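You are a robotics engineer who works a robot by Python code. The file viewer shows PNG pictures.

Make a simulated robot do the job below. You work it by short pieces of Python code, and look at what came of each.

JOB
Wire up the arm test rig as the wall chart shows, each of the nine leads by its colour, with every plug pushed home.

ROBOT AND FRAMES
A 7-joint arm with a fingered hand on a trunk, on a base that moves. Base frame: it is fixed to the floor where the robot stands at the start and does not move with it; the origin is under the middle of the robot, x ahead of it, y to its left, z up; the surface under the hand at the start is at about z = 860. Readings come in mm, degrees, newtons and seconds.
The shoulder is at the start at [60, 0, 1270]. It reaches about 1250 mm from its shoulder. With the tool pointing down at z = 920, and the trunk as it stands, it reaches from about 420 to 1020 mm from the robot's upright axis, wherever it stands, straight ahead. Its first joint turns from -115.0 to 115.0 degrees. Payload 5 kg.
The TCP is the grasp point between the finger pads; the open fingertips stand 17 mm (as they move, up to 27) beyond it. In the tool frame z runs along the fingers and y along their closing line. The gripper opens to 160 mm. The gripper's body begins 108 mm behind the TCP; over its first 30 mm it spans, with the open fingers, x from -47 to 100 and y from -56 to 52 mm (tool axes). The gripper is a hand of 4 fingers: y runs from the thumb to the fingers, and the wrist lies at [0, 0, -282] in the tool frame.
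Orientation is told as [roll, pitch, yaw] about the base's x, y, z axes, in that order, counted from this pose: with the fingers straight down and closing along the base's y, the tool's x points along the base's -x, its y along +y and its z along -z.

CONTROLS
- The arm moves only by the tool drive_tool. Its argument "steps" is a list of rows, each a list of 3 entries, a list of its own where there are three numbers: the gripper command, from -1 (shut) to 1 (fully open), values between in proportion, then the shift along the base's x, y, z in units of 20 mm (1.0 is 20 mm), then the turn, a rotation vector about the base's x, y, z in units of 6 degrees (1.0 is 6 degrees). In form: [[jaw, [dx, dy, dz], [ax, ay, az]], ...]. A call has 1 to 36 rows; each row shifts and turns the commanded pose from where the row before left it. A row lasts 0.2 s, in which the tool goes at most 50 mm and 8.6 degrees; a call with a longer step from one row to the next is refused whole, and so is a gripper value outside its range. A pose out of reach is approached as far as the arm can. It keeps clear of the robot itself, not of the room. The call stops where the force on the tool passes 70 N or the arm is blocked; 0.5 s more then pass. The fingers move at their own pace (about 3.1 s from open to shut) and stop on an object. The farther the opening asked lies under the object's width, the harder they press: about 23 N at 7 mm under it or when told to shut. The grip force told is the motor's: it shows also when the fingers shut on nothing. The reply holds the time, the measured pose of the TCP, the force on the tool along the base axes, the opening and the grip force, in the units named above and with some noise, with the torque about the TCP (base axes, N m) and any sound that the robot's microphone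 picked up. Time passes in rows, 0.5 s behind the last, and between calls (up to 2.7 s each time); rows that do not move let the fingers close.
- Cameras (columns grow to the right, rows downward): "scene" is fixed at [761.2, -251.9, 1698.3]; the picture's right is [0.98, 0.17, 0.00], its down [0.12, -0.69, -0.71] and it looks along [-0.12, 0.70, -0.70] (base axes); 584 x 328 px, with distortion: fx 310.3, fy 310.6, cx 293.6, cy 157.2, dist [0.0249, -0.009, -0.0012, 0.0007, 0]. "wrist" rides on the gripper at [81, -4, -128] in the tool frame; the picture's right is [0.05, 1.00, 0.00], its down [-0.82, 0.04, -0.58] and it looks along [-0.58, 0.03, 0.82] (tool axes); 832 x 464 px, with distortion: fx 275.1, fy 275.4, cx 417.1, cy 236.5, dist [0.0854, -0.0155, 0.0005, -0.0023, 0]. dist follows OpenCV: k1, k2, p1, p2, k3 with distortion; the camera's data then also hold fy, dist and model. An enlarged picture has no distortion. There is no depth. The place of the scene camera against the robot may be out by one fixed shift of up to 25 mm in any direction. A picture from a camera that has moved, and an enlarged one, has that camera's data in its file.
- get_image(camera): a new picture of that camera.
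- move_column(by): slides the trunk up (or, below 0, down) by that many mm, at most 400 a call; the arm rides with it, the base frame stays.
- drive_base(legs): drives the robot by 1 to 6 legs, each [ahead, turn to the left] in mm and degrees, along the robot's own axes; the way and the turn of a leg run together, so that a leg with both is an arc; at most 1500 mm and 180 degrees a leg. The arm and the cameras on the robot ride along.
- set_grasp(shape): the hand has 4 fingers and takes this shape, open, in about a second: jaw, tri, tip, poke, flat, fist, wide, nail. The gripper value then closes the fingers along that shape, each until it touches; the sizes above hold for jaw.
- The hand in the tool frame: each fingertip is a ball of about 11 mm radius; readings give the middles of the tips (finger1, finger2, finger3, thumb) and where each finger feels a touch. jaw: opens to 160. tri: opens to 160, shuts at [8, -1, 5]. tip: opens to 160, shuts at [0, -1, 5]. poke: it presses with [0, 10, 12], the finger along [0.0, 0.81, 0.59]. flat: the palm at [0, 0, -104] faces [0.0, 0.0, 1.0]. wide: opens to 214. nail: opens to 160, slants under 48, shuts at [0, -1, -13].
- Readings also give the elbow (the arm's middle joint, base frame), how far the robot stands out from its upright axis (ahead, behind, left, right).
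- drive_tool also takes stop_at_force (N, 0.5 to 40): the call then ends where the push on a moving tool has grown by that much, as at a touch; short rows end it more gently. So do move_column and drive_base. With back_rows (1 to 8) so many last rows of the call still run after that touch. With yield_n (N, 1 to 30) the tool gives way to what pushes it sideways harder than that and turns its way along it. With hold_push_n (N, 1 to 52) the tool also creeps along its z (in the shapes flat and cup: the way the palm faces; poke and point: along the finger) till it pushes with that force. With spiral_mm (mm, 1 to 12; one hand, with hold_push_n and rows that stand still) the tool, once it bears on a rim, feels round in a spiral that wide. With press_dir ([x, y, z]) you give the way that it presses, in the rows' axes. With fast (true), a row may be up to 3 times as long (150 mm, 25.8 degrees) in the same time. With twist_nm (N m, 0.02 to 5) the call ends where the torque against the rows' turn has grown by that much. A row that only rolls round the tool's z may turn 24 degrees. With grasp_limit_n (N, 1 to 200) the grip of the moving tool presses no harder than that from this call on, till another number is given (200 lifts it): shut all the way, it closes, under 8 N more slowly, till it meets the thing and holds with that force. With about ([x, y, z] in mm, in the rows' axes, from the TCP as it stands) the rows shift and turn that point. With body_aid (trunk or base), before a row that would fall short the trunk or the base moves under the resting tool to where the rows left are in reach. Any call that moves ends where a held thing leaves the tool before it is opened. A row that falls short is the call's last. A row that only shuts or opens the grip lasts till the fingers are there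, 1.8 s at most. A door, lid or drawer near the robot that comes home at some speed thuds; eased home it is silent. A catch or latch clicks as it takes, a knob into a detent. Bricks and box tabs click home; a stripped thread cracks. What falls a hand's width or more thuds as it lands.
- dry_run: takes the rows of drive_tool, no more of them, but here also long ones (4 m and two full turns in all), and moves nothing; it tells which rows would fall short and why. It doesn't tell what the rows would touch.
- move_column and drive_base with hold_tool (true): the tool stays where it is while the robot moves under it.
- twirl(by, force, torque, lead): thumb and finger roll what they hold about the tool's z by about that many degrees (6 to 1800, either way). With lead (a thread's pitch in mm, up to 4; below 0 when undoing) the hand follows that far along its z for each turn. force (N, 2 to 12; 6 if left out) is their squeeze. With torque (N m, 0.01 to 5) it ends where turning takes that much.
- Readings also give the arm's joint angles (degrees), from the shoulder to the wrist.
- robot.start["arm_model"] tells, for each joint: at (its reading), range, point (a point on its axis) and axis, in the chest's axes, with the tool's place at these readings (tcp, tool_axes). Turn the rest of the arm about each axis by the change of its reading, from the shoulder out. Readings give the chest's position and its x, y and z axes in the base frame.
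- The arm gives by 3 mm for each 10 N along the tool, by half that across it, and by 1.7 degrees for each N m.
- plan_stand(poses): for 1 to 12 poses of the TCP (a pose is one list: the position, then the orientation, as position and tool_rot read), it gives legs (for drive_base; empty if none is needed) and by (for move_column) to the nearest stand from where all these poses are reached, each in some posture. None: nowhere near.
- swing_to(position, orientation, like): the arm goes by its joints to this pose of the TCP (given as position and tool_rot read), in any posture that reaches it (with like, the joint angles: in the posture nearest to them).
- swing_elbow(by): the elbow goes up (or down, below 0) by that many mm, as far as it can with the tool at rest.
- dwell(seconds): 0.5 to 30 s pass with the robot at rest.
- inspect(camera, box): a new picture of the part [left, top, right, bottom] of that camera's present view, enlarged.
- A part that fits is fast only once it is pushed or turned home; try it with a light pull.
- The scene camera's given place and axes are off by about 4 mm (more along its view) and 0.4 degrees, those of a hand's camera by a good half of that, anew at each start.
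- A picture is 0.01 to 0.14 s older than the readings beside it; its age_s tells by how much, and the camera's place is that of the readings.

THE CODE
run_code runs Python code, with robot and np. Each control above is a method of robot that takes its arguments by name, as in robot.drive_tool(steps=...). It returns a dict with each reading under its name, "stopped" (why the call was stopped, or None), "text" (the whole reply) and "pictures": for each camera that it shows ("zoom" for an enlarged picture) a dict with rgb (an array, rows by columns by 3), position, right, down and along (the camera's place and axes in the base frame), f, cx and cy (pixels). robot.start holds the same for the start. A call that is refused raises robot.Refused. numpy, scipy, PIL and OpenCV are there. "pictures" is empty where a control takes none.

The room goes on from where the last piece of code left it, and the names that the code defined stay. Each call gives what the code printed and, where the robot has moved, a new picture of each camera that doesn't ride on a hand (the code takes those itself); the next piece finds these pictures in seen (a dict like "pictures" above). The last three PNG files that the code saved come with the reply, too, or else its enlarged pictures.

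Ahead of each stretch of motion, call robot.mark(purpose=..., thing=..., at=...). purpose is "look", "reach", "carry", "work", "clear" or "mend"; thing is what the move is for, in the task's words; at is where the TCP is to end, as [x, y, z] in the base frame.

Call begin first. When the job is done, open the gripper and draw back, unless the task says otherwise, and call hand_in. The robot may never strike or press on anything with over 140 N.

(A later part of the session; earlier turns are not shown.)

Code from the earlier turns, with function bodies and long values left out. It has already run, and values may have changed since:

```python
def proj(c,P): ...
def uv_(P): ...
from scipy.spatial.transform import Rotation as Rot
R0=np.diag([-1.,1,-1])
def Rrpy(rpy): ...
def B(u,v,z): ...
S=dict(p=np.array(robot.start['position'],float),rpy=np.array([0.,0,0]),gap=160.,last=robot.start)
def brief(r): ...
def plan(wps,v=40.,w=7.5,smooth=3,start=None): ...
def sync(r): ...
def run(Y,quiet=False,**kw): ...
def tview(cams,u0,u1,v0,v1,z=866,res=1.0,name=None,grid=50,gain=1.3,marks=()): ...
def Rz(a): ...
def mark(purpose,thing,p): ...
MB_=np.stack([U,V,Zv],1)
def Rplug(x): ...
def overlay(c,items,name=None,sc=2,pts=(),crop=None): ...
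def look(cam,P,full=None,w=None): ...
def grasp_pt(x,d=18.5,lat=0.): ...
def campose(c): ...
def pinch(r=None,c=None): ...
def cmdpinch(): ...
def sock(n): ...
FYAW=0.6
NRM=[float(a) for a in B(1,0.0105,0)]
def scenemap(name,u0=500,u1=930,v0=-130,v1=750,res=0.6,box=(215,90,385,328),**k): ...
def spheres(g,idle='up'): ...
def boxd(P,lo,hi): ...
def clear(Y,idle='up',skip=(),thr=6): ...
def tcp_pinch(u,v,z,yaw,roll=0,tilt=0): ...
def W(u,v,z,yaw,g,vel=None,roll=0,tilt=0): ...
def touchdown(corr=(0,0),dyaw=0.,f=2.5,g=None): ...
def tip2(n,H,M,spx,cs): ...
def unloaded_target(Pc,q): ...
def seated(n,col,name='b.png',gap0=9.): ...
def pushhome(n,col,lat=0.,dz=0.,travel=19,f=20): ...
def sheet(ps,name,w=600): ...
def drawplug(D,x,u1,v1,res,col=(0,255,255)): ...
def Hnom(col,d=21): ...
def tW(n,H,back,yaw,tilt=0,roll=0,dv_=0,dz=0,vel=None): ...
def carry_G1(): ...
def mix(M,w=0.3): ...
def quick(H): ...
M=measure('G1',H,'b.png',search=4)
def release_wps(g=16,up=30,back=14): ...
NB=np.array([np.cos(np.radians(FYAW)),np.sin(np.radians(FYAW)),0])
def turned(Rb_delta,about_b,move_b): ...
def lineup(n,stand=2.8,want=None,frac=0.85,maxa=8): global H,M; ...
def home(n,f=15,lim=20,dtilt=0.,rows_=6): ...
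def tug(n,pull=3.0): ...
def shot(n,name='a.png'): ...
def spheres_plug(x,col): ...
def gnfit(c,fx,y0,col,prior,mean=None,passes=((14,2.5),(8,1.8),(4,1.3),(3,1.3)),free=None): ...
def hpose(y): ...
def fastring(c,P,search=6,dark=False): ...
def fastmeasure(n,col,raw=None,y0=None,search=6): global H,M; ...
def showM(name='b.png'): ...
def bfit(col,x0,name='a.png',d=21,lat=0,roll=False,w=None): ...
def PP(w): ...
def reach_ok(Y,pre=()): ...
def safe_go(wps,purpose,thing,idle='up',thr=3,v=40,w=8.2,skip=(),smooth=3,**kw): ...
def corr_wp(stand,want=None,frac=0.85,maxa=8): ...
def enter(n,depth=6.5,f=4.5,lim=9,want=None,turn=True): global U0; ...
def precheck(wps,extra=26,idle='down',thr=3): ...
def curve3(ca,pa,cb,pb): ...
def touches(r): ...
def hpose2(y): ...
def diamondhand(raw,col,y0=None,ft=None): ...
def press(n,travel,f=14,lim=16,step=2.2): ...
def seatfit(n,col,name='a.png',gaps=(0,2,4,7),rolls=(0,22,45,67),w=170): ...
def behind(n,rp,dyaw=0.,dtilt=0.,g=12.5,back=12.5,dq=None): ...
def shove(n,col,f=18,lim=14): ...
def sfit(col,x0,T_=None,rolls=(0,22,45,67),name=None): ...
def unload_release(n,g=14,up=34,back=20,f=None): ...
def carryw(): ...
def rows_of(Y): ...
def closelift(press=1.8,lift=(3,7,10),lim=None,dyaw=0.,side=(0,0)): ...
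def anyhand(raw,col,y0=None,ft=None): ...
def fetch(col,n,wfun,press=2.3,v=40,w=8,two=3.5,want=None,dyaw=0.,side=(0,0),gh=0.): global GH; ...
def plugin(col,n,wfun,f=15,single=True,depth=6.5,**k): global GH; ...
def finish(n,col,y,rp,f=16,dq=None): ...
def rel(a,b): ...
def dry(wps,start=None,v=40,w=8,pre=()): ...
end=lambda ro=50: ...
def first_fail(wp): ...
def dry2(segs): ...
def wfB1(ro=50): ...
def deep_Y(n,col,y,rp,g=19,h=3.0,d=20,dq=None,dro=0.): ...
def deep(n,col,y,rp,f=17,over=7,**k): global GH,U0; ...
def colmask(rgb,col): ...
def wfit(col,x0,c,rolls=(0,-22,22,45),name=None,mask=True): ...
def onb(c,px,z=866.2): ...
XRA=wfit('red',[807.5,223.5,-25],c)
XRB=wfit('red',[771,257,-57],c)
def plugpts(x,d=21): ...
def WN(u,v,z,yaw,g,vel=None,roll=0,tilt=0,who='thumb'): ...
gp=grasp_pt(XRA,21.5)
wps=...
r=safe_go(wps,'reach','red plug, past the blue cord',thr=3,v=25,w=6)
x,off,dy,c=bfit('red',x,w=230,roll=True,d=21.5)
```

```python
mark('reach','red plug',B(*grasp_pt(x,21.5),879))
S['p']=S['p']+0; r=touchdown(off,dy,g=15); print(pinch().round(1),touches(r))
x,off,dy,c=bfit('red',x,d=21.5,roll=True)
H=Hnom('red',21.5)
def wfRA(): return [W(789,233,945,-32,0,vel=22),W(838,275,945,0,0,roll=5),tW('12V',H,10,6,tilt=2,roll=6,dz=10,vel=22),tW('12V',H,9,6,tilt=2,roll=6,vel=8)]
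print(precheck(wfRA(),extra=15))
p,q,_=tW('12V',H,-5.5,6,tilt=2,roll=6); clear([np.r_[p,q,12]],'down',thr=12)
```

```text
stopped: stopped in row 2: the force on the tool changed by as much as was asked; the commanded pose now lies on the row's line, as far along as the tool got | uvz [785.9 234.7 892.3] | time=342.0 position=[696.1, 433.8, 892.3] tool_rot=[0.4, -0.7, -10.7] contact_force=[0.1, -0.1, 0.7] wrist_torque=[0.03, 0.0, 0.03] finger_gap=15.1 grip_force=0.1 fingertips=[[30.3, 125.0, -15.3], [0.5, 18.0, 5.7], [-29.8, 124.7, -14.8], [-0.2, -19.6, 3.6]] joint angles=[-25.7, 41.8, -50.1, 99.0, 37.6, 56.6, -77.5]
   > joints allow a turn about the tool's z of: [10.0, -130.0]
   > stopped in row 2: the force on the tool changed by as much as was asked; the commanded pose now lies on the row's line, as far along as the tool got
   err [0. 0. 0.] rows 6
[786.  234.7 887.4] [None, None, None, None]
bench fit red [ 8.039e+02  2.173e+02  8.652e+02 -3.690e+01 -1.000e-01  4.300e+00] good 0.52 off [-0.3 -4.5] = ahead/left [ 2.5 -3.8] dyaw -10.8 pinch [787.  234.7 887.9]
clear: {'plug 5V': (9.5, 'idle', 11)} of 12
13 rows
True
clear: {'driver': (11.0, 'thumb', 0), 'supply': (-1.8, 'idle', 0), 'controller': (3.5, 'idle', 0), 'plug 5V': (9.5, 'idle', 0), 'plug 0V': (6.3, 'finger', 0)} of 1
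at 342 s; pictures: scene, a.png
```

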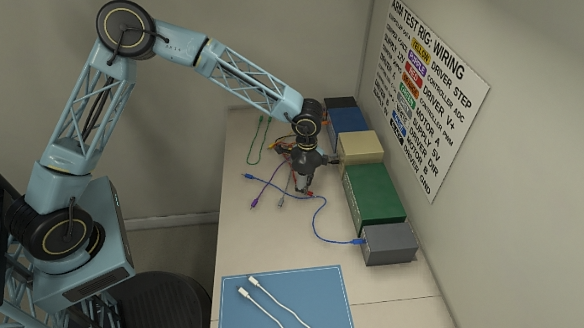

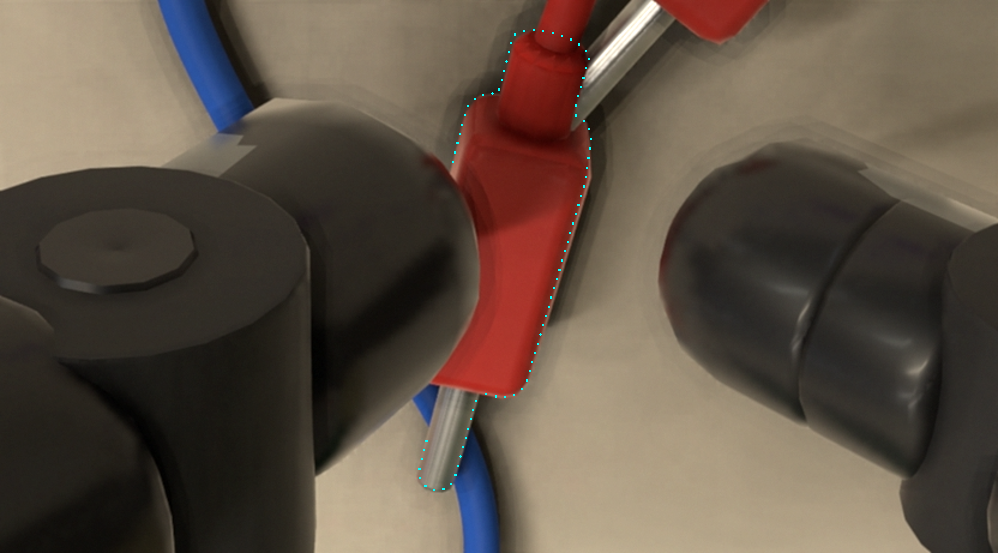

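```python
r=touchdown(off,dy,f=3.2,g=15); print(pinch().round(1),touches(r))
x,off,dy,c=bfit('red',x,d=21.5,roll=True)
for yw,ro in ((6,6),(7,6),(8,6),(8,9)):
    p,q,_=tW('12V',H,-5.5,yw,tilt=2,roll=ro); clear([np.r_[p,q,12]],'down',thr=8)
```

```text
stopped: stopped in row 2: the force on the tool changed by as much as was asked; the commanded pose now lies on the row's line, as far along as the tool got | uvz [786.4 236.3 891. ] | time=343.0 position=[696.2, 435.4, 891.0] tool_rot=[0.5, -0.6, -12.0] contact_force=[-0.6, 1.3, 0.8] wrist_torque=[0.03, -0.1, 0.15] finger_gap=15.1 grip_force=0.2 fingertips=[[30.3, 125.0, -15.3], [0.5, 18.0, 5.7], [-29.8, 124.7, -14.8], [-0.2, -19.6, 3.6]] joint angles=[-25.4, 41.7, -49.6, 99.1, 37.5, 56.4, -76.0]
   > joints allow a turn about the tool's z of: [10.0, -140.0]
   > stopped in row 2: the force on the tool changed by as much as was asked; the commanded pose now lies on the row's line, as far along as the tool got
   err [0. 0. 0.] rows 5
[786.5 236.3 886.1] [None, None, None, None]
bench fit red [803.9 216.8 865.6 -36.6  -0.    4.5] good 0.51 off [ 0.  -5.5] = ahead/left [ 3.3 -4.4] dyaw -9.3 pinch [786.6 235.1 888.2]
clear: {'supply': (-1.8, 'idle', 0), 'controller': (3.5, 'idle', 0), 'plug 0V': (6.3, 'finger', 0)} of 1
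clear: {'supply': (-1.0, 'idle', 0), 'controller': (5.1, 'idle', 0), 'plug 0V': (6.9, 'finger', 0)} of 1
clear: {'supply': (-0.1, 'idle', 0), 'controller': (6.6, 'idle', 0), 'plug 0V': (7.6, 'finger', 0)} of 1
clear: {'supply': (0.3, 'idle', 0), 'controller': (7.0, 'idle', 0)} of 1
at 343 s; pictures: scene, a.png
```

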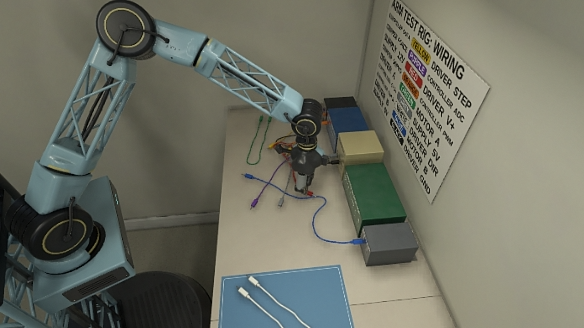

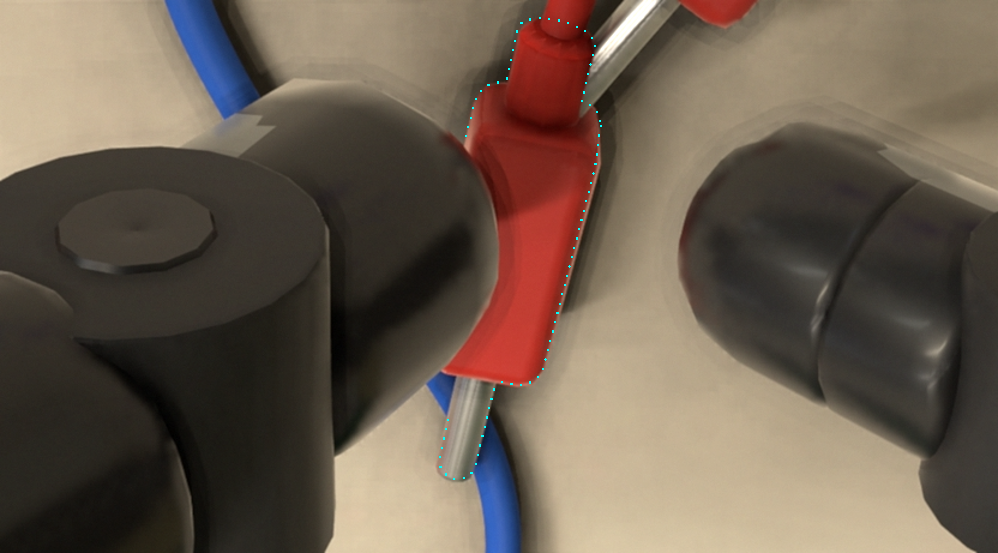

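```python
def idle_at(wp,which='up'):
    R=Rrpy(wp[1]); return [uv_(wp[0]+R@np.array([s*30,124 if which=='up' else 95,-14.5 if which=='up' else 4.5])).round(0) for s in(-1,1)]
gp=grasp_pt(x,21.5); sync(S['last'])
wps=[W(786.5,235,899,-27,15,8),W(gp[0],gp[1],899,-39.5,15,8),W(gp[0],gp[1],886,-39.5,15,6)]
for w_ in wps: print(idle_at(w_))
r=safe_go(wps,'mend','red plug, spare finger off the black cord',thr=2,v=25,w=5)
print(pinch().round(1),touches(r))
x,off,dy,c=bfit('red',x,d=21.5,roll=True)
T=scenemap('c.png',760,930,200,480,0.25)
```

```text
[array([870., 332., 918.]), array([816., 359., 918.])]
[array([889., 306., 918.]), array([842., 344., 918.])]
[array([889., 306., 905.]), array([842., 344., 905.])]
clear: {'plug 0V': (3.8, 'idle', 4)} of 9
stopped: None | uvz [785.2 228.5 892.3] | time=345.2 position=[697.1, 427.6, 892.3] tool_rot=[-0.2, 0.0, -24.6] contact_force=[-0.1, -0.1, -0.7] wrist_torque=[0.0, 0.0, -0.01] finger_gap=15.1 grip_force=0.1 fingertips=[[30.3, 125.0, -15.3], [0.5, 18.0, 5.7], [-29.5, 122.6, -12.0], [-0.2, -19.6, 3.6]] joint angles=[-26.5, 43.2, -52.5, 98.7, 39.3, 58.6, -65.4]
   > joints allow a turn about the tool's z of: [0.0, -150.0]
   err [-1.1 -1.5  1.4] rows 9
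[785.2 228.5 887.4] [None, None, None, None]
bench fit red [ 8.030e+02  2.182e+02  8.654e+02 -3.710e+01  3.000e-01 -1.500e+00] good 0.51 off [1.1 1.8] = ahead/left [-0.2  2.1] dyaw 2.7 pinch [784.8 229.3 887.6]
at 345 s; pictures: scene, a.png, c.png
```

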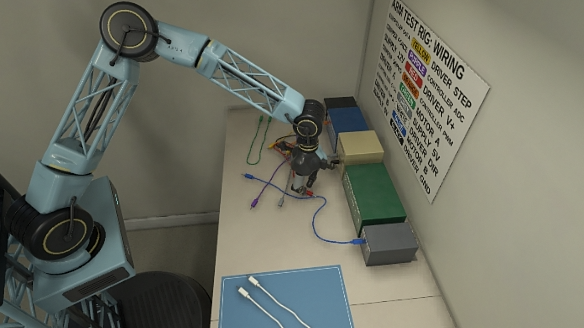

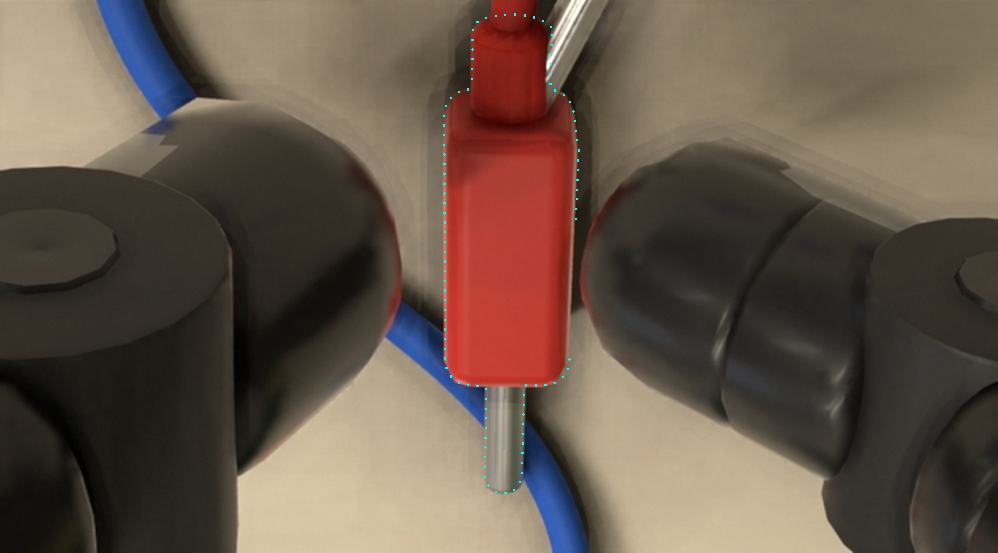

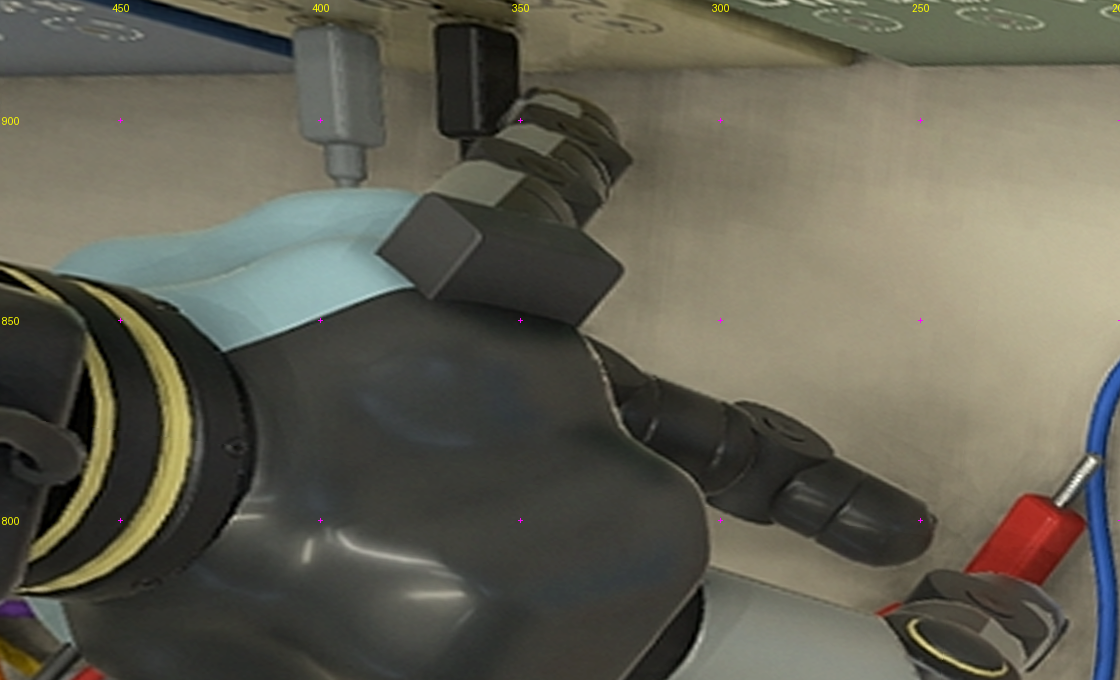

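```python
mark('reach','red plug',B(*grasp_pt(x,21.5),879))
r=touchdown(off,0.5,f=3.0,g=15); print(pinch().round(1),touches(r))
x,off,dy,c=bfit('red',x,d=21.5,roll=True)
nm,sp=spheres(12,'down'); 
for ti in (2,5):
    p,q,_=tW('12V',H,-5.5,6.5,tilt=ti,roll=7); clear([np.r_[p,q,12]],'down',thr=8)
```

```text
stopped: stopped in row 5: the force on the tool changed by as much as was asked; the commanded pose now lies on the row's line, as far along as the tool got | uvz [786.9 230.1 879.5] | time=347.0 position=[698.3, 429.6, 879.5] tool_rot=[-0.2, 0.0, -24.0] contact_force=[0.1, 0.3, 0.9] wrist_torque=[0.02, -0.03, -0.02] finger_gap=15.2 grip_force=0.1 fingertips=[[29.2, 125.4, -14.8], [0.5, 18.0, 5.7], [-29.5, 122.6, -12.0], [0.2, -19.5, 3.5]] joint angles=[-25.7, 43.9, -51.3, 98.7, 39.8, 57.6, -66.0]
   > joints allow a turn about the tool's z of: [10.0, -150.0]
   > stopped in row 5: the force on the tool changed by as much as was asked; the commanded pose now lies on the row's line, as far along as the tool got
   err [0. 0. 0.] rows 5
[786.9 230.1 874.6] [None, None, None, None]
bench fit red [ 8.045e+02  2.175e+02  8.654e+02 -3.680e+01  4.000e-01  2.100e+00] good 0.50 off [-1.1  0.3] = ahead/left [-1.1 -0.4] dyaw 2.4 pinch [788.4 230.1 874.9]
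clear: {'supply': (-1.2, 'idle', 0), 'controller': (4.4, 'idle', 0), 'plug 0V': (7.0, 'finger', 0)} of 1
clear: {'supply': (1.6, 'idle', 0), 'controller': (4.7, 'idle', 0), 'plug 0V': (6.1, 'finger', 0)} of 1
at 347 s; pictures: scene, a.png
```

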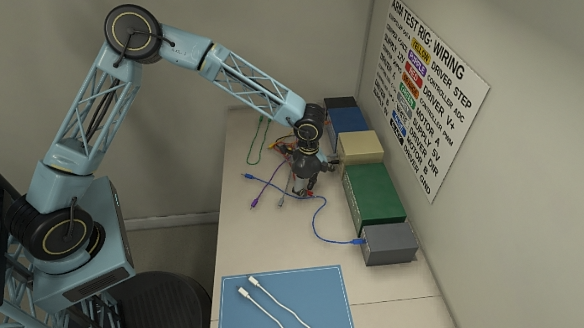

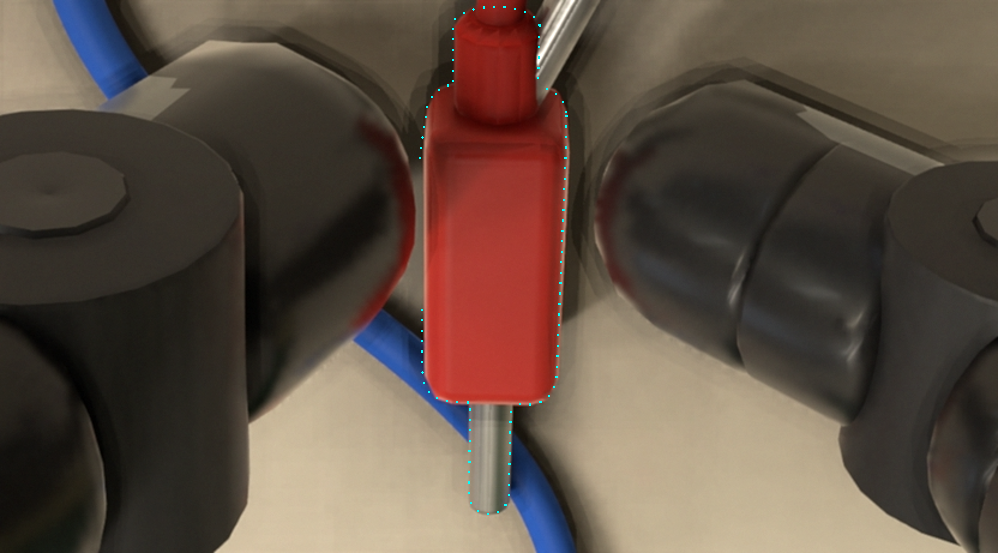

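```python
def handyaw(): return (np.degrees(np.arctan2(*(MB_.T@Rrpy(S['rpy'])@np.array([-1,0,0]))[[1,0]]))-FYAW+180)%360-180
def wantof(hyaw,pitch=1.5,lo=-3,hi=8):
    py=np.degrees(np.arctan2(M['ax'][1],M['ax'][0]))-FYAW; a=np.radians(np.clip(py+hyaw-handyaw(),lo,hi)+FYAW); b=np.radians(pitch)
    return np.array([np.cos(a)*np.cos(b),np.sin(a)*np.cos(b),np.sin(b)])
def plug2(col,n,wfun,hyaw,depth=6.,pitch=1.5,hi=8,two=3.5,**k):
    ok=fetch(col,n,wfun,two=99,**k)
    if ok:
        e=mix(M); want=wantof(hyaw,pitch,hi=hi); ang=np.degrees(np.arccos(min(1,want@M['ax'])))
        if np.hypot(e[1],e[2])>two or ang>7:
            p,q=corr_wp(3.0,want); r=run(plan([(p,q,0)],v=4.5,w=4,smooth=1),quiet=True)
            ok=not r['stopped'] and fastmeasure(n,col,y0=H['y'],search=4)
            if not ok: brief(r)
            want=wantof(hyaw,pitch,hi=hi)
        if ok: enter(n,lim=10,depth=depth,want=want)
    if 'h' in H: showM('b.png')
    shot(n); brief(S['last']); return ok
H=Hnom('red',21.5); GH=0.
def wfRA(): return [W(787,231,940,-37,0,vel=22),W(800,250,948,-15,0),W(838,278,945,3,0,roll=5),tW('12V',H,10,7,tilt=3,roll=7,dz=10,vel=22),tW('12V',H,9,7,tilt=3,roll=7,vel=8)]
if precheck(wfRA(),extra=15): plug2('red','12V',wfRA,7.5,press=3.1,side=tuple(off),dyaw=1.5)
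```

```text
clear: {'plug 5V': (9.8, 'idle', 12)} of 13
14 rows
lifted: t 349.0 stopped None gap 11.8 grip 9.2 [[30.4, 104.8, 0.1], [0.1, 12.6, 4.3], [-29.9, 98.5, 2.7], [0.2, -16.1, 2.8]] [None, [0.3, 5.1, 5.5], None, [0.1, -7.8, 6.3]]
carried: t 352.0 stopped None gap 11.7 grip 8.8 force [ 0.2  0.5 -0.5] [None, [-0.4, 4.8, 5.8], None, [-0.1, -7.1, 7.5]] [[30.6, 100.4, 1.8], [0.1, 12.6, 4.3], [-29.8, 94.8, 3.9], [0.2, -16.1, 2.8]]
in hand: d 21.6 lat -0.57 yaw -1.4 pitch 1.9 z -13.1 roll 5.3 good [0.42, 0.43, 0.2, 0.43, 0.32] tip [ 37.8  -1.5 -11.8]
ring [914.7 294.3 902.4] R 7.67 score 48 | by ring [7.13 2.03 1.48] by plane [6.69 1.9  1.9 ] | axis yaw 5.3 pitch 5.0 | 0.56s
enter: t 353.6 stopped None depth 4.4 force [-2.4  0.1  0.2] gap 11.8 False
stopped: None | uvz [881.2 290.7 912.7] | time=353.6 position=[773.3, 512.9, 912.7] tool_rot=[6.8, 0.0, 23.4] contact_force=[-2.3, -0.5, 0.2] wrist_torque=[-0.01, 0.0, 0.0] finger_gap=11.8 grip_force=9.5 fingertips=[[30.3, 96.9, 4.1], [0.1, 12.6, 4.3], [-30.3, 94.1, 4.1], [0.2, -16.1, 2.8]] joint angles=[-12.0, 46.2, -36.6, 79.1, 36.0, 65.5, -104.9]
   > touch: [-, [0.4, 4.9, 6.1], -, [-0.3, -7.1, 7.4]]
   > joints allow a turn about the tool's z of: [250.0, -100.0]
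at 354 s; pictures: scene, b.png, a.png
```

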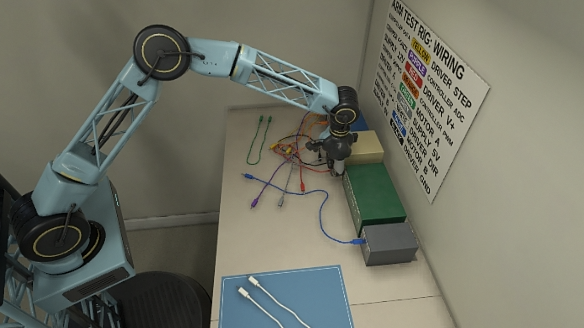

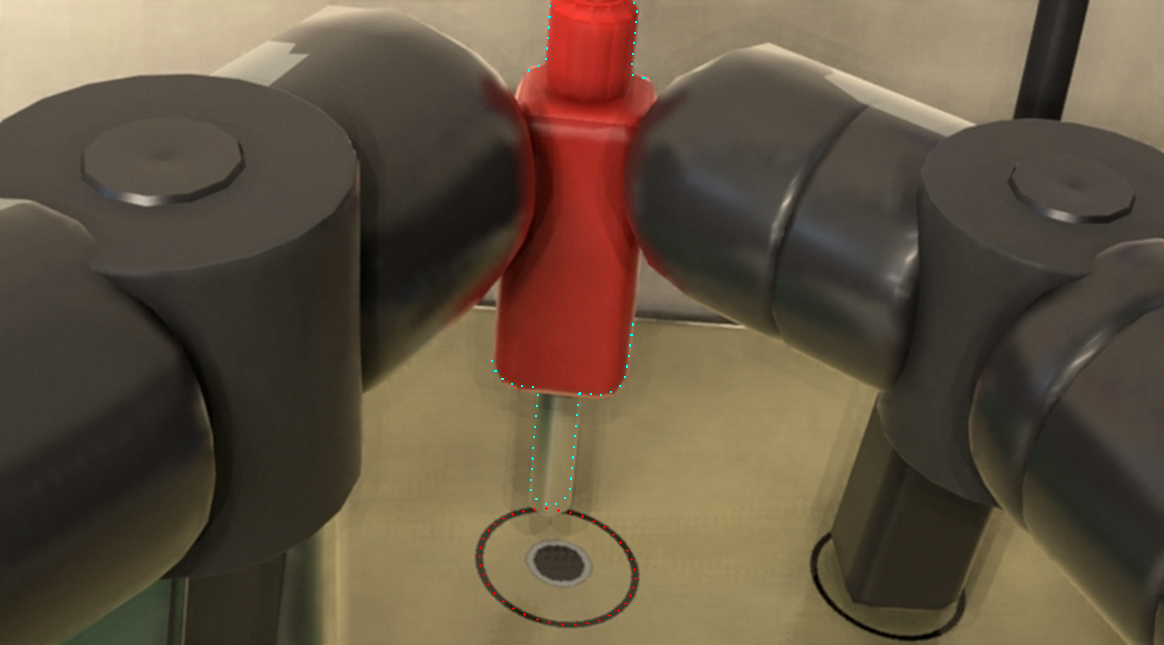

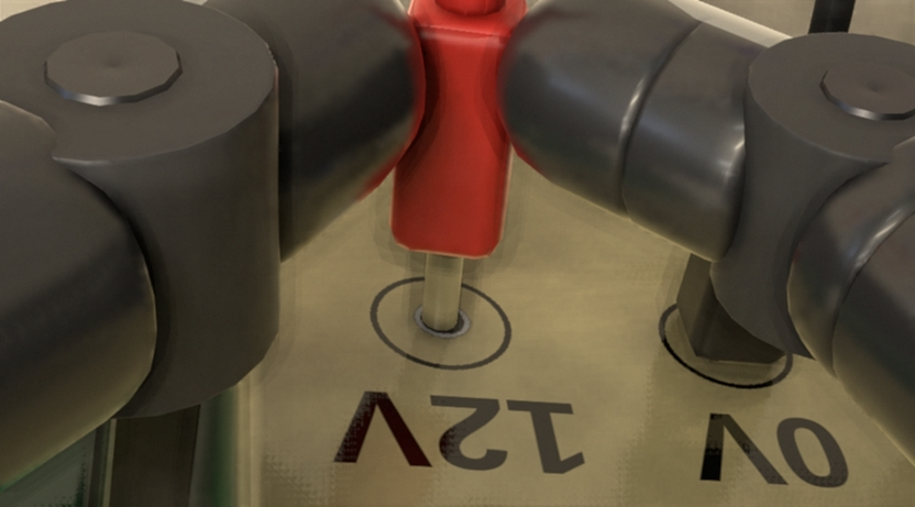

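```python
y,rp=seatfit('12V','red',gaps=(9,11,13),rolls=(0,10,22))
T=scenemap('b.png',620,930,100,560,0.4)
clear([np.r_[S['p']+B(k,0,0),S['rpy'],12] for k in (0,3)],'down',thr=6)
```

```text
seat 12V ring [914.7 293.9 899.3] 34 | gap 14.1 yaw 0.5 pitch -0.1 roll 35 good 0.10 | rear - pinch [-6.8  4.1 -9. ]
clear: {'driver': (5.8, 'thumb', 1), 'supply': (-3.9, 'idle', 1), 'controller': (3.4, 'idle', 1)} of 2
at 354 s; pictures: a.png, b.png
```

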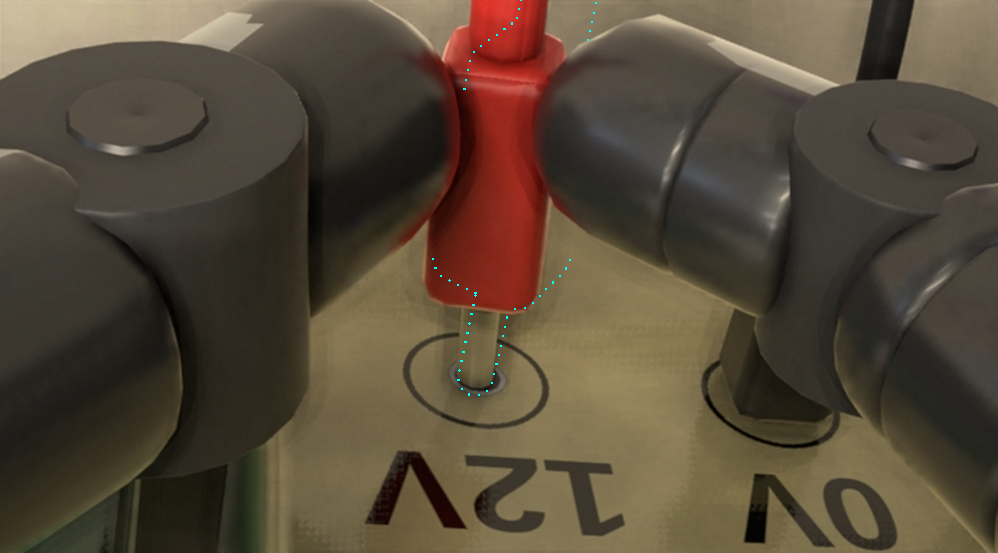

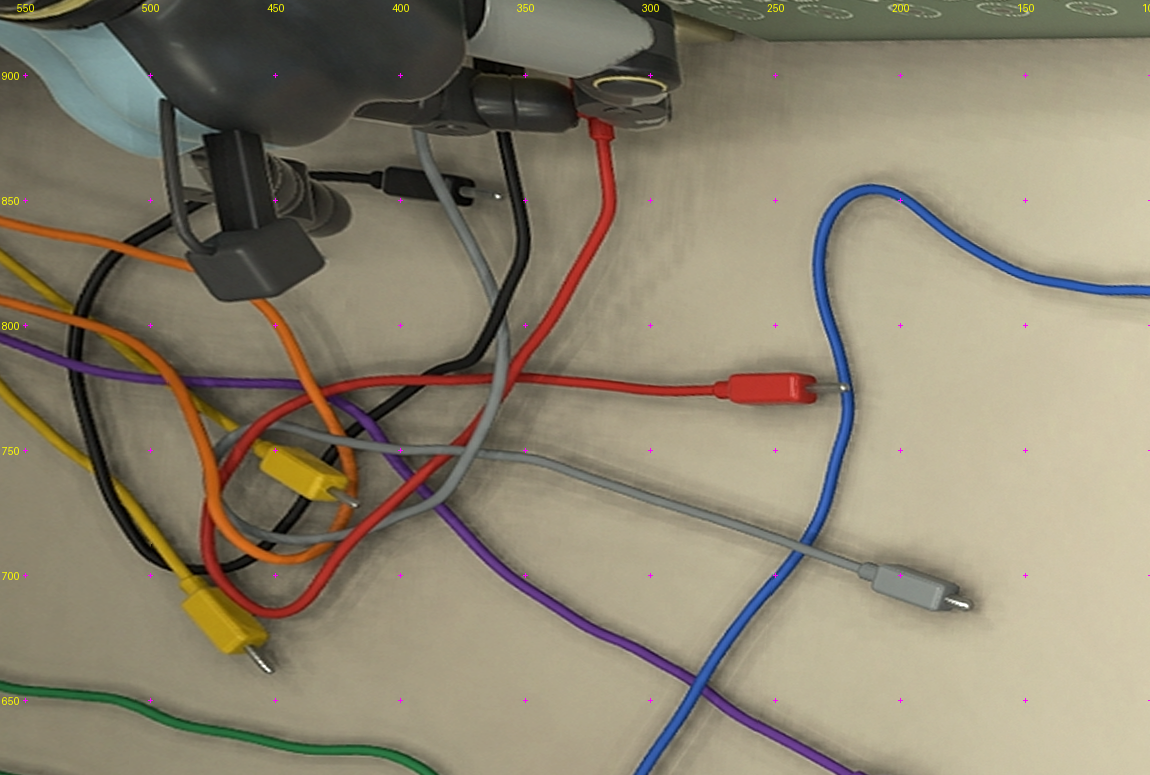

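```python
def seatfit(n,col,name='a.png',gaps=(0,2,4,7),rolls=(0,22,45,67),w=170,yaws=(0,),search=4,at=None):
    """how far the plug in socket n stands off the face, and where its rear is from the pinch"""
    c=look('wrist',sock(n)+[-14,0,0],w=w); pt,Rt=campose(c['raw']); ft=S['last']['fingertips']; c['mask']=[]
    for P,rr in ((ft[1],11.5),(ft[3],13.5)):
        for dy_,dz_ in ((0,1),(7,-11),(15,-22)):
            q,Z=proj(c,pt+Rt@np.array([0,P[1]+np.sign(P[1])*dy_,P[2]+dz_])); c['mask'].append((q,rr*c['f']/Z))
    f=fastring(c,sock(n) if at is None else at,search,dark=n in('5V','0V','12V')); Q=f['P']
    fx=lambda y:np.array([Q[0]-y[0],Q[1]+y[1]-y[0]*np.sin(np.radians(y[3])),Q[2]+y[2]-y[0]*np.sin(np.radians(y[4])),FYAW+y[3],y[4],y[5]])
    res=[gnfit(c,fx,[g_,0,0,yw,0,ro],col,(5,0.4,0.4,4,2,25)) for g_ in gaps for ro in rolls for yw in yaws]
    y,gd=max(res,key=lambda t:t[1]); x=fx(y); rear=x[:3]+Rplug(x)@np.array([-27.3,0,0])
    print('seat',n,'ring',Q.round(1),'%.0f'%f['score'],'| gap %.1f yaw %.1f pitch %.1f roll %.0f good %.2f'%(y[0],y[3],y[4],y[5],gd),'| rear - pinch',(rear-pinch(c=c)).round(1))
    if name: overlay(c,[(x,col)],name,1.2)
    return y,rear-pinch(c=c)
def tilted(deg,d_uvz):
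    """commanded pose leaned back about the pinch line, and shifted"""
    R=Rrpy(S['rpy']); ax=R@np.array([0,1.,0]); R1=Rot.from_rotvec(-ax*deg,degrees=True).as_matrix()@R
    q=Rot.from_matrix(R1@R0.T).as_euler('xyz',degrees=True); q[2]+=360*np.round((S['rpy'][2]-q[2])/360); c_=np.array([0,0,9.])
    return S['p']+R@c_-R1@c_+B(*d_uvz),q
p,q=tilted(2.5,NB*3.2); print(q.round(1)); clear([np.r_[p,q,12]],'down',thr=6)
r=run(plan([(p,q,0)],v=1.7,w=2,smooth=1),stop_at_force=4,grasp_limit_n=10); print('depth',uv_(r['position'])[0]-U0)
y,rp=seatfit('12V','red',gaps=(8,10,12),rolls=(8,),yaws=(3,7))
```

```text
[ 7.  -2.5 23. ]
clear: {'supply': (-1.0, 'idle', 0), 'controller': (3.4, 'idle', 0)} of 1
stopped: None | uvz [884.8 289.4 914.4] | time=354.5 position=[777.1, 512.6, 914.4] tool_rot=[6.8, -2.6, 23.5] contact_force=[-2.9, 0.6, 0.5] wrist_torque=[0.02, 0.03, 0.05] finger_gap=9.4 grip_force=5.1 fingertips=[[30.3, 96.9, 4.1], [0.3, 8.1, 3.0], [-30.3, 94.1, 4.1], [0.1, -12.4, 1.6]] joint angles=[-12.5, 45.3, -36.6, 80.8, 36.4, 62.3, -105.7]
   > touch: [-, [-3.5, 1.6, 9.6], [-41.2, 64.9, -66.0], -]
   > joints allow a turn about the tool's z of: [210.0, -100.0]
   err [ 0.3  0.6 -0.2] rows 2
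depth 7.9846377660726375
seat 12V ring [914.7 293.4 899.7] 31 | gap 12.8 yaw 8.5 pitch -0.1 roll 17 good 0.26 | rear - pinch [-9.3 -2.  -8.9]
at 355 s; pictures: scene, a.png
```

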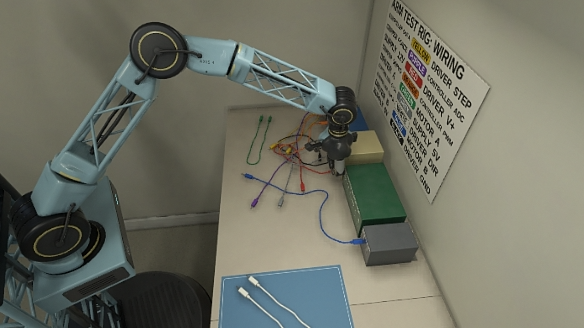

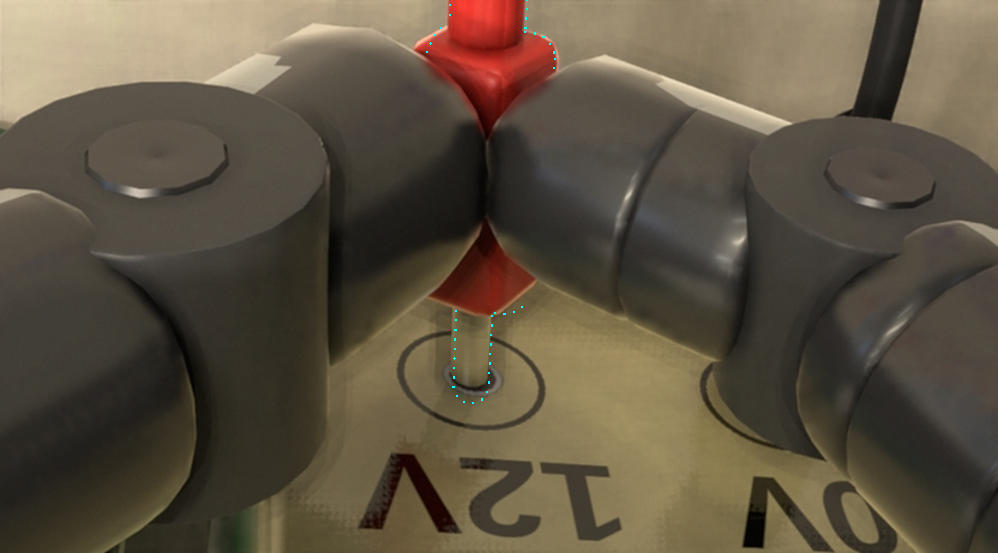

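```python
cs=look('scene',sock('12V')+[-20,0,0],w=50); overlay(cs,[],'b.png',2)
y,rp=seatfit('12V','red',gaps=(10,12,14),rolls=(45,52),yaws=(0,4,8))
print(S['last']['text'])
```

```text
seat 12V ring [914.7 293.4 899.7] 31 | gap 13.4 yaw 8.9 pitch -0.1 roll 42 good 0.35 | rear - pinch [-9.8 -2.3 -8.9]
time: 354.5
position: [777.1, 512.6, 914.4]
tool_rot: [6.8, -2.6, 23.5]
contact_force: [-2.9, 0.6, 0.5]
wrist_torque: [0.02, 0.03, 0.05]
finger_gap: 9.4
grip_force: 5.1
shape: tip
fingertips: [[30.3, 96.9, 4.1], [0.3, 8.1, 3.0], [-30.3, 94.1, 4.1], [0.1, -12.4, 1.6]]
touch: [-, [-3.5, 1.6, 9.6], [-41.2, 64.9, -66.0], -]
joint angles: [-12.5, 45.3, -36.6, 80.8, 36.4, 62.3, -105.7]
elbow: [362.7, 370.6, 1367.5]
joints allow a turn about the tool's z of: [210.0, -100.0]
trunk travel left (down, up): [-396.0, 594.0]
robot x, y, heading: [67.6, 43.9, 40.5]
stands out: [914.0, 310.0, 370.0, 350.0]
chest position: [68.6, 45.5, 1040.3]
chest axes: [[0.7618, 0.6478, -0.0001], [-0.6478, 0.7618, 0.0], [0.0001, 0.0001, 1.0]]
at 355 s; pictures: b.png, a.png
```

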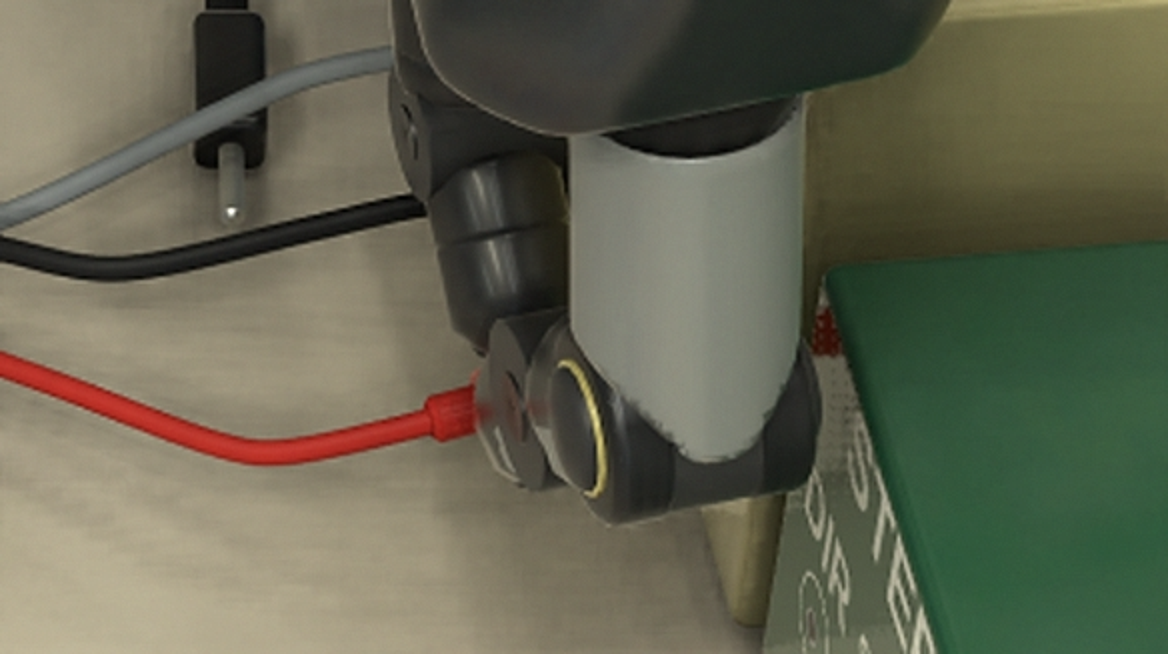

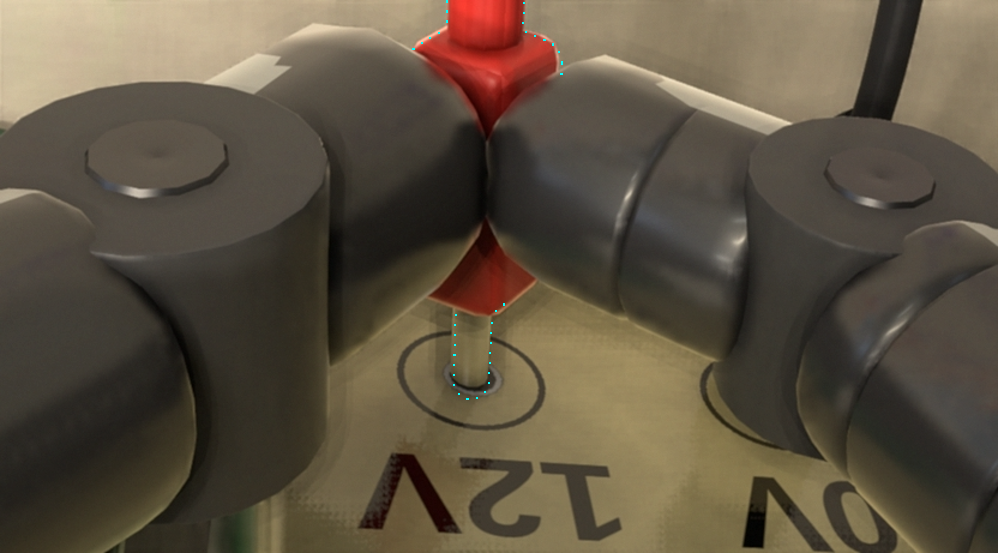

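```python
def pivot(dtilt,dyaw,d_uvz,cz=12.,p0=None,q0=None,droll=0.):
    p0=S['p'] if p0 is None else p0; q0=S['rpy'] if q0 is None else q0
    R=Rrpy(q0); ax=R@np.array([0,1.,0]); R1=Rot.from_rotvec(np.array(NRM)*droll,degrees=True).as_matrix()@Rz(dyaw)@Rot.from_rotvec(-ax*dtilt,degrees=True).as_matrix()@R
    q=Rot.from_matrix(R1@R0.T).as_euler('xyz',degrees=True); q[2]+=360*np.round((q0[2]-q[2])/360); c_=np.array([0,0,cz])
    return p0+R@c_-R1@c_+B(*d_uvz),q
p1,q1=pivot(4.5,2.0,[-0.5,3.4,0.6],cz=15.); p2=p1+B(*(NB*5.8)); print(q1.round(1))
clear([np.r_[p1,q1,9]],'down',thr=8); clear([np.r_[p1+B(4,0,0),q1,9]],'down',thr=8)
mark('work','red plug into SUPPLY 12V',p2)
r=run(plan([(p1,q1,0,1.5)],w=2,smooth=1),grasp_limit_n=14)
y,rp=seatfit('12V','red',gaps=(10,12,14),rolls=(45,52),yaws=(0,4,8))
```

```text
[ 7.1 -6.9 24.4]
clear: {'supply': (6.3, 'idle', 0), 'controller': (6.3, 'idle', 0), 'plug 0V': (6.0, 'finger', 0)} of 1
clear: {'driver': (7.1, 'thumb', 0), 'supply': (2.5, 'idle', 0), 'controller': (2.5, 'idle', 0), 'plug 0V': (5.0, 'finger', 0)} of 1
stopped: None | uvz [882.6 292.  913.6] | time=355.6 position=[774.3, 514.6, 913.6] tool_rot=[6.8, -6.8, 24.6] contact_force=[-0.3, -0.6, -0.3] wrist_torque=[0.0, -0.03, 0.01] finger_gap=4.6 grip_force=5.3 fingertips=[[30.1, 110.4, -3.7], [0.1, 8.0, 4.3], [-30.3, 109.8, -4.3], [-0.5, -12.0, 2.4]] joint angles=[-13.7, 43.0, -36.2, 85.0, 37.1, 56.2, -108.3]
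   > touch: [-, -, -, [-0.1, -3.6, 8.7]]
   > joints allow a turn about the tool's z of: [150.0, -100.0]
   err [-0.1 -0.  -1.5] rows 3
seat 12V ring [914.7 294.3 900.4] 21 | gap 14.2 yaw 5.4 pitch 0.1 roll 46 good 0.35 | rear - pinch [-9.7 -2.3 -9.3]
at 356 s; pictures: scene, a.png
```

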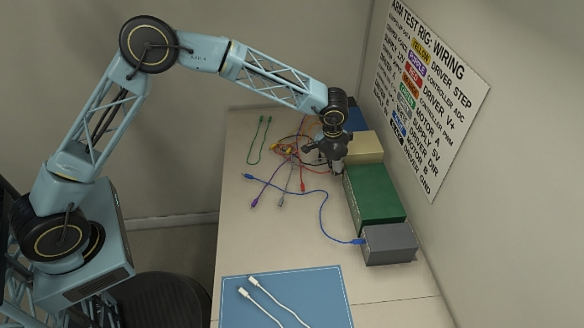

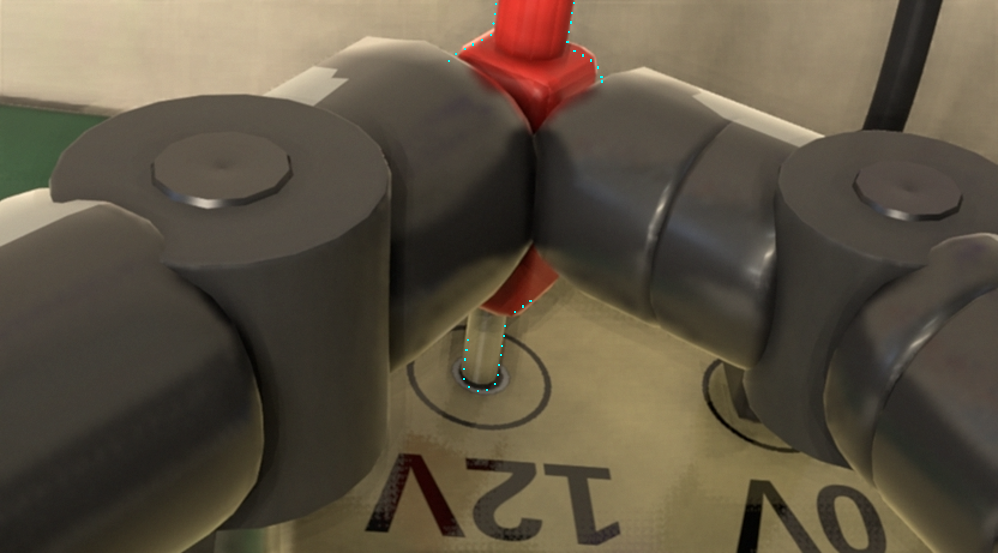

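```python
p2=S['p']+B(*(NB*7.0+[0,1.3,0.8]))
r=run(plan([(p2,S['rpy'],0,1.8)],smooth=1),stop_at_force=5,grasp_limit_n=14)
y,rp=seatfit('12V','red',gaps=(7,9,11,13),rolls=(45,),yaws=(0,4))
```

```text
stopped: stopped in row 4: the held thing left the tool; the commanded pose is now the measured one | uvz [887.2 292.  916.3] | time=357.0 position=[778.7, 515.8, 916.3] tool_rot=[6.8, -6.8, 24.6] contact_force=[0.5, 0.7, 1.6] wrist_torque=[-0.04, -0.01, -0.04] finger_gap=0.0 grip_force=12.1 fingertips=[[30.1, 110.4, -3.7], [-0.1, 4.1, 3.9], [-30.3, 114.1, -7.1], [-0.4, -9.4, 2.9]] joint angles=[-13.8, 43.6, -36.9, 84.0, 37.7, 57.0, -108.4]
   > touch: [-, [2.7, 0.9, 13.9], -, [-2.1, -8.8, 17.1]]
   > joints allow a turn about the tool's z of: [160.0, -100.0]
   > stopped in row 4: the held thing left the tool; the commanded pose is now the measured one
   err [0. 0. 0.] rows 4
seat 12V ring [914.7 293.2 899.9] 12 | gap 14.3 yaw 5.4 pitch 0.0 roll 55 good 0.17 | rear - pinch [-14.7  -2.9 -11.3]
at 357 s; pictures: scene, a.png
```

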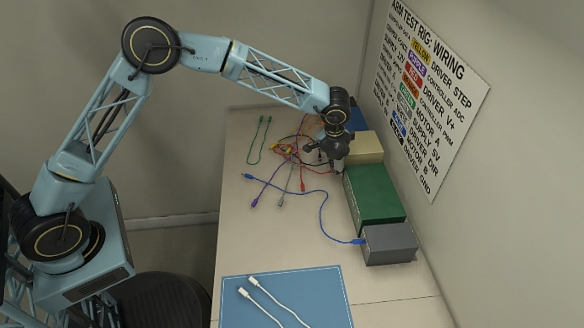

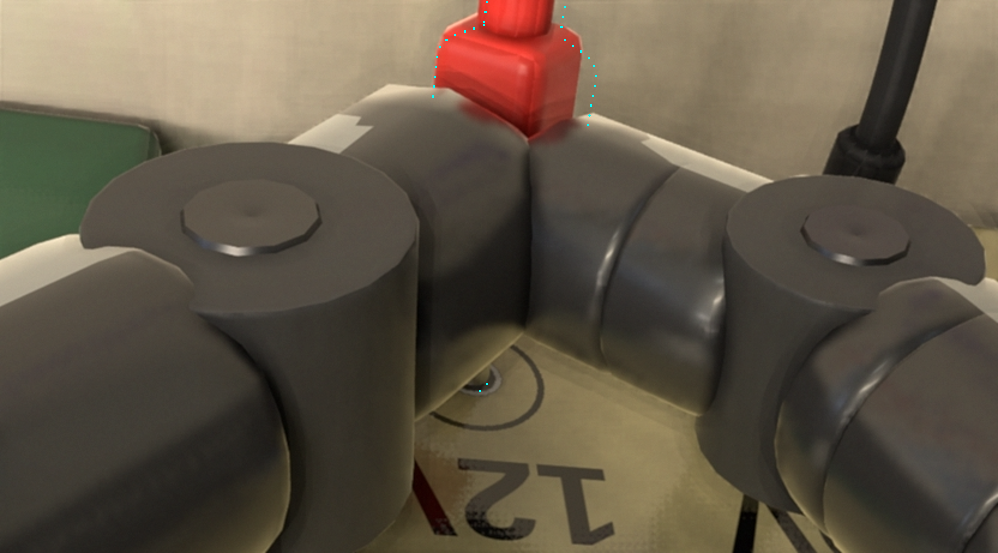

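```python
cs=look('scene',sock('12V')+[-25,0,0],w=50); overlay(cs,[],'b.png',2)
cw=look('wrist',sock('12V')+[-40,0,0],w=200); overlay(cw,[],'a.png',1.4)
print(pinch(c=cw).round(1))
```

```text
[888.  291.8 911.2]
at 357 s; pictures: b.png, a.png
```

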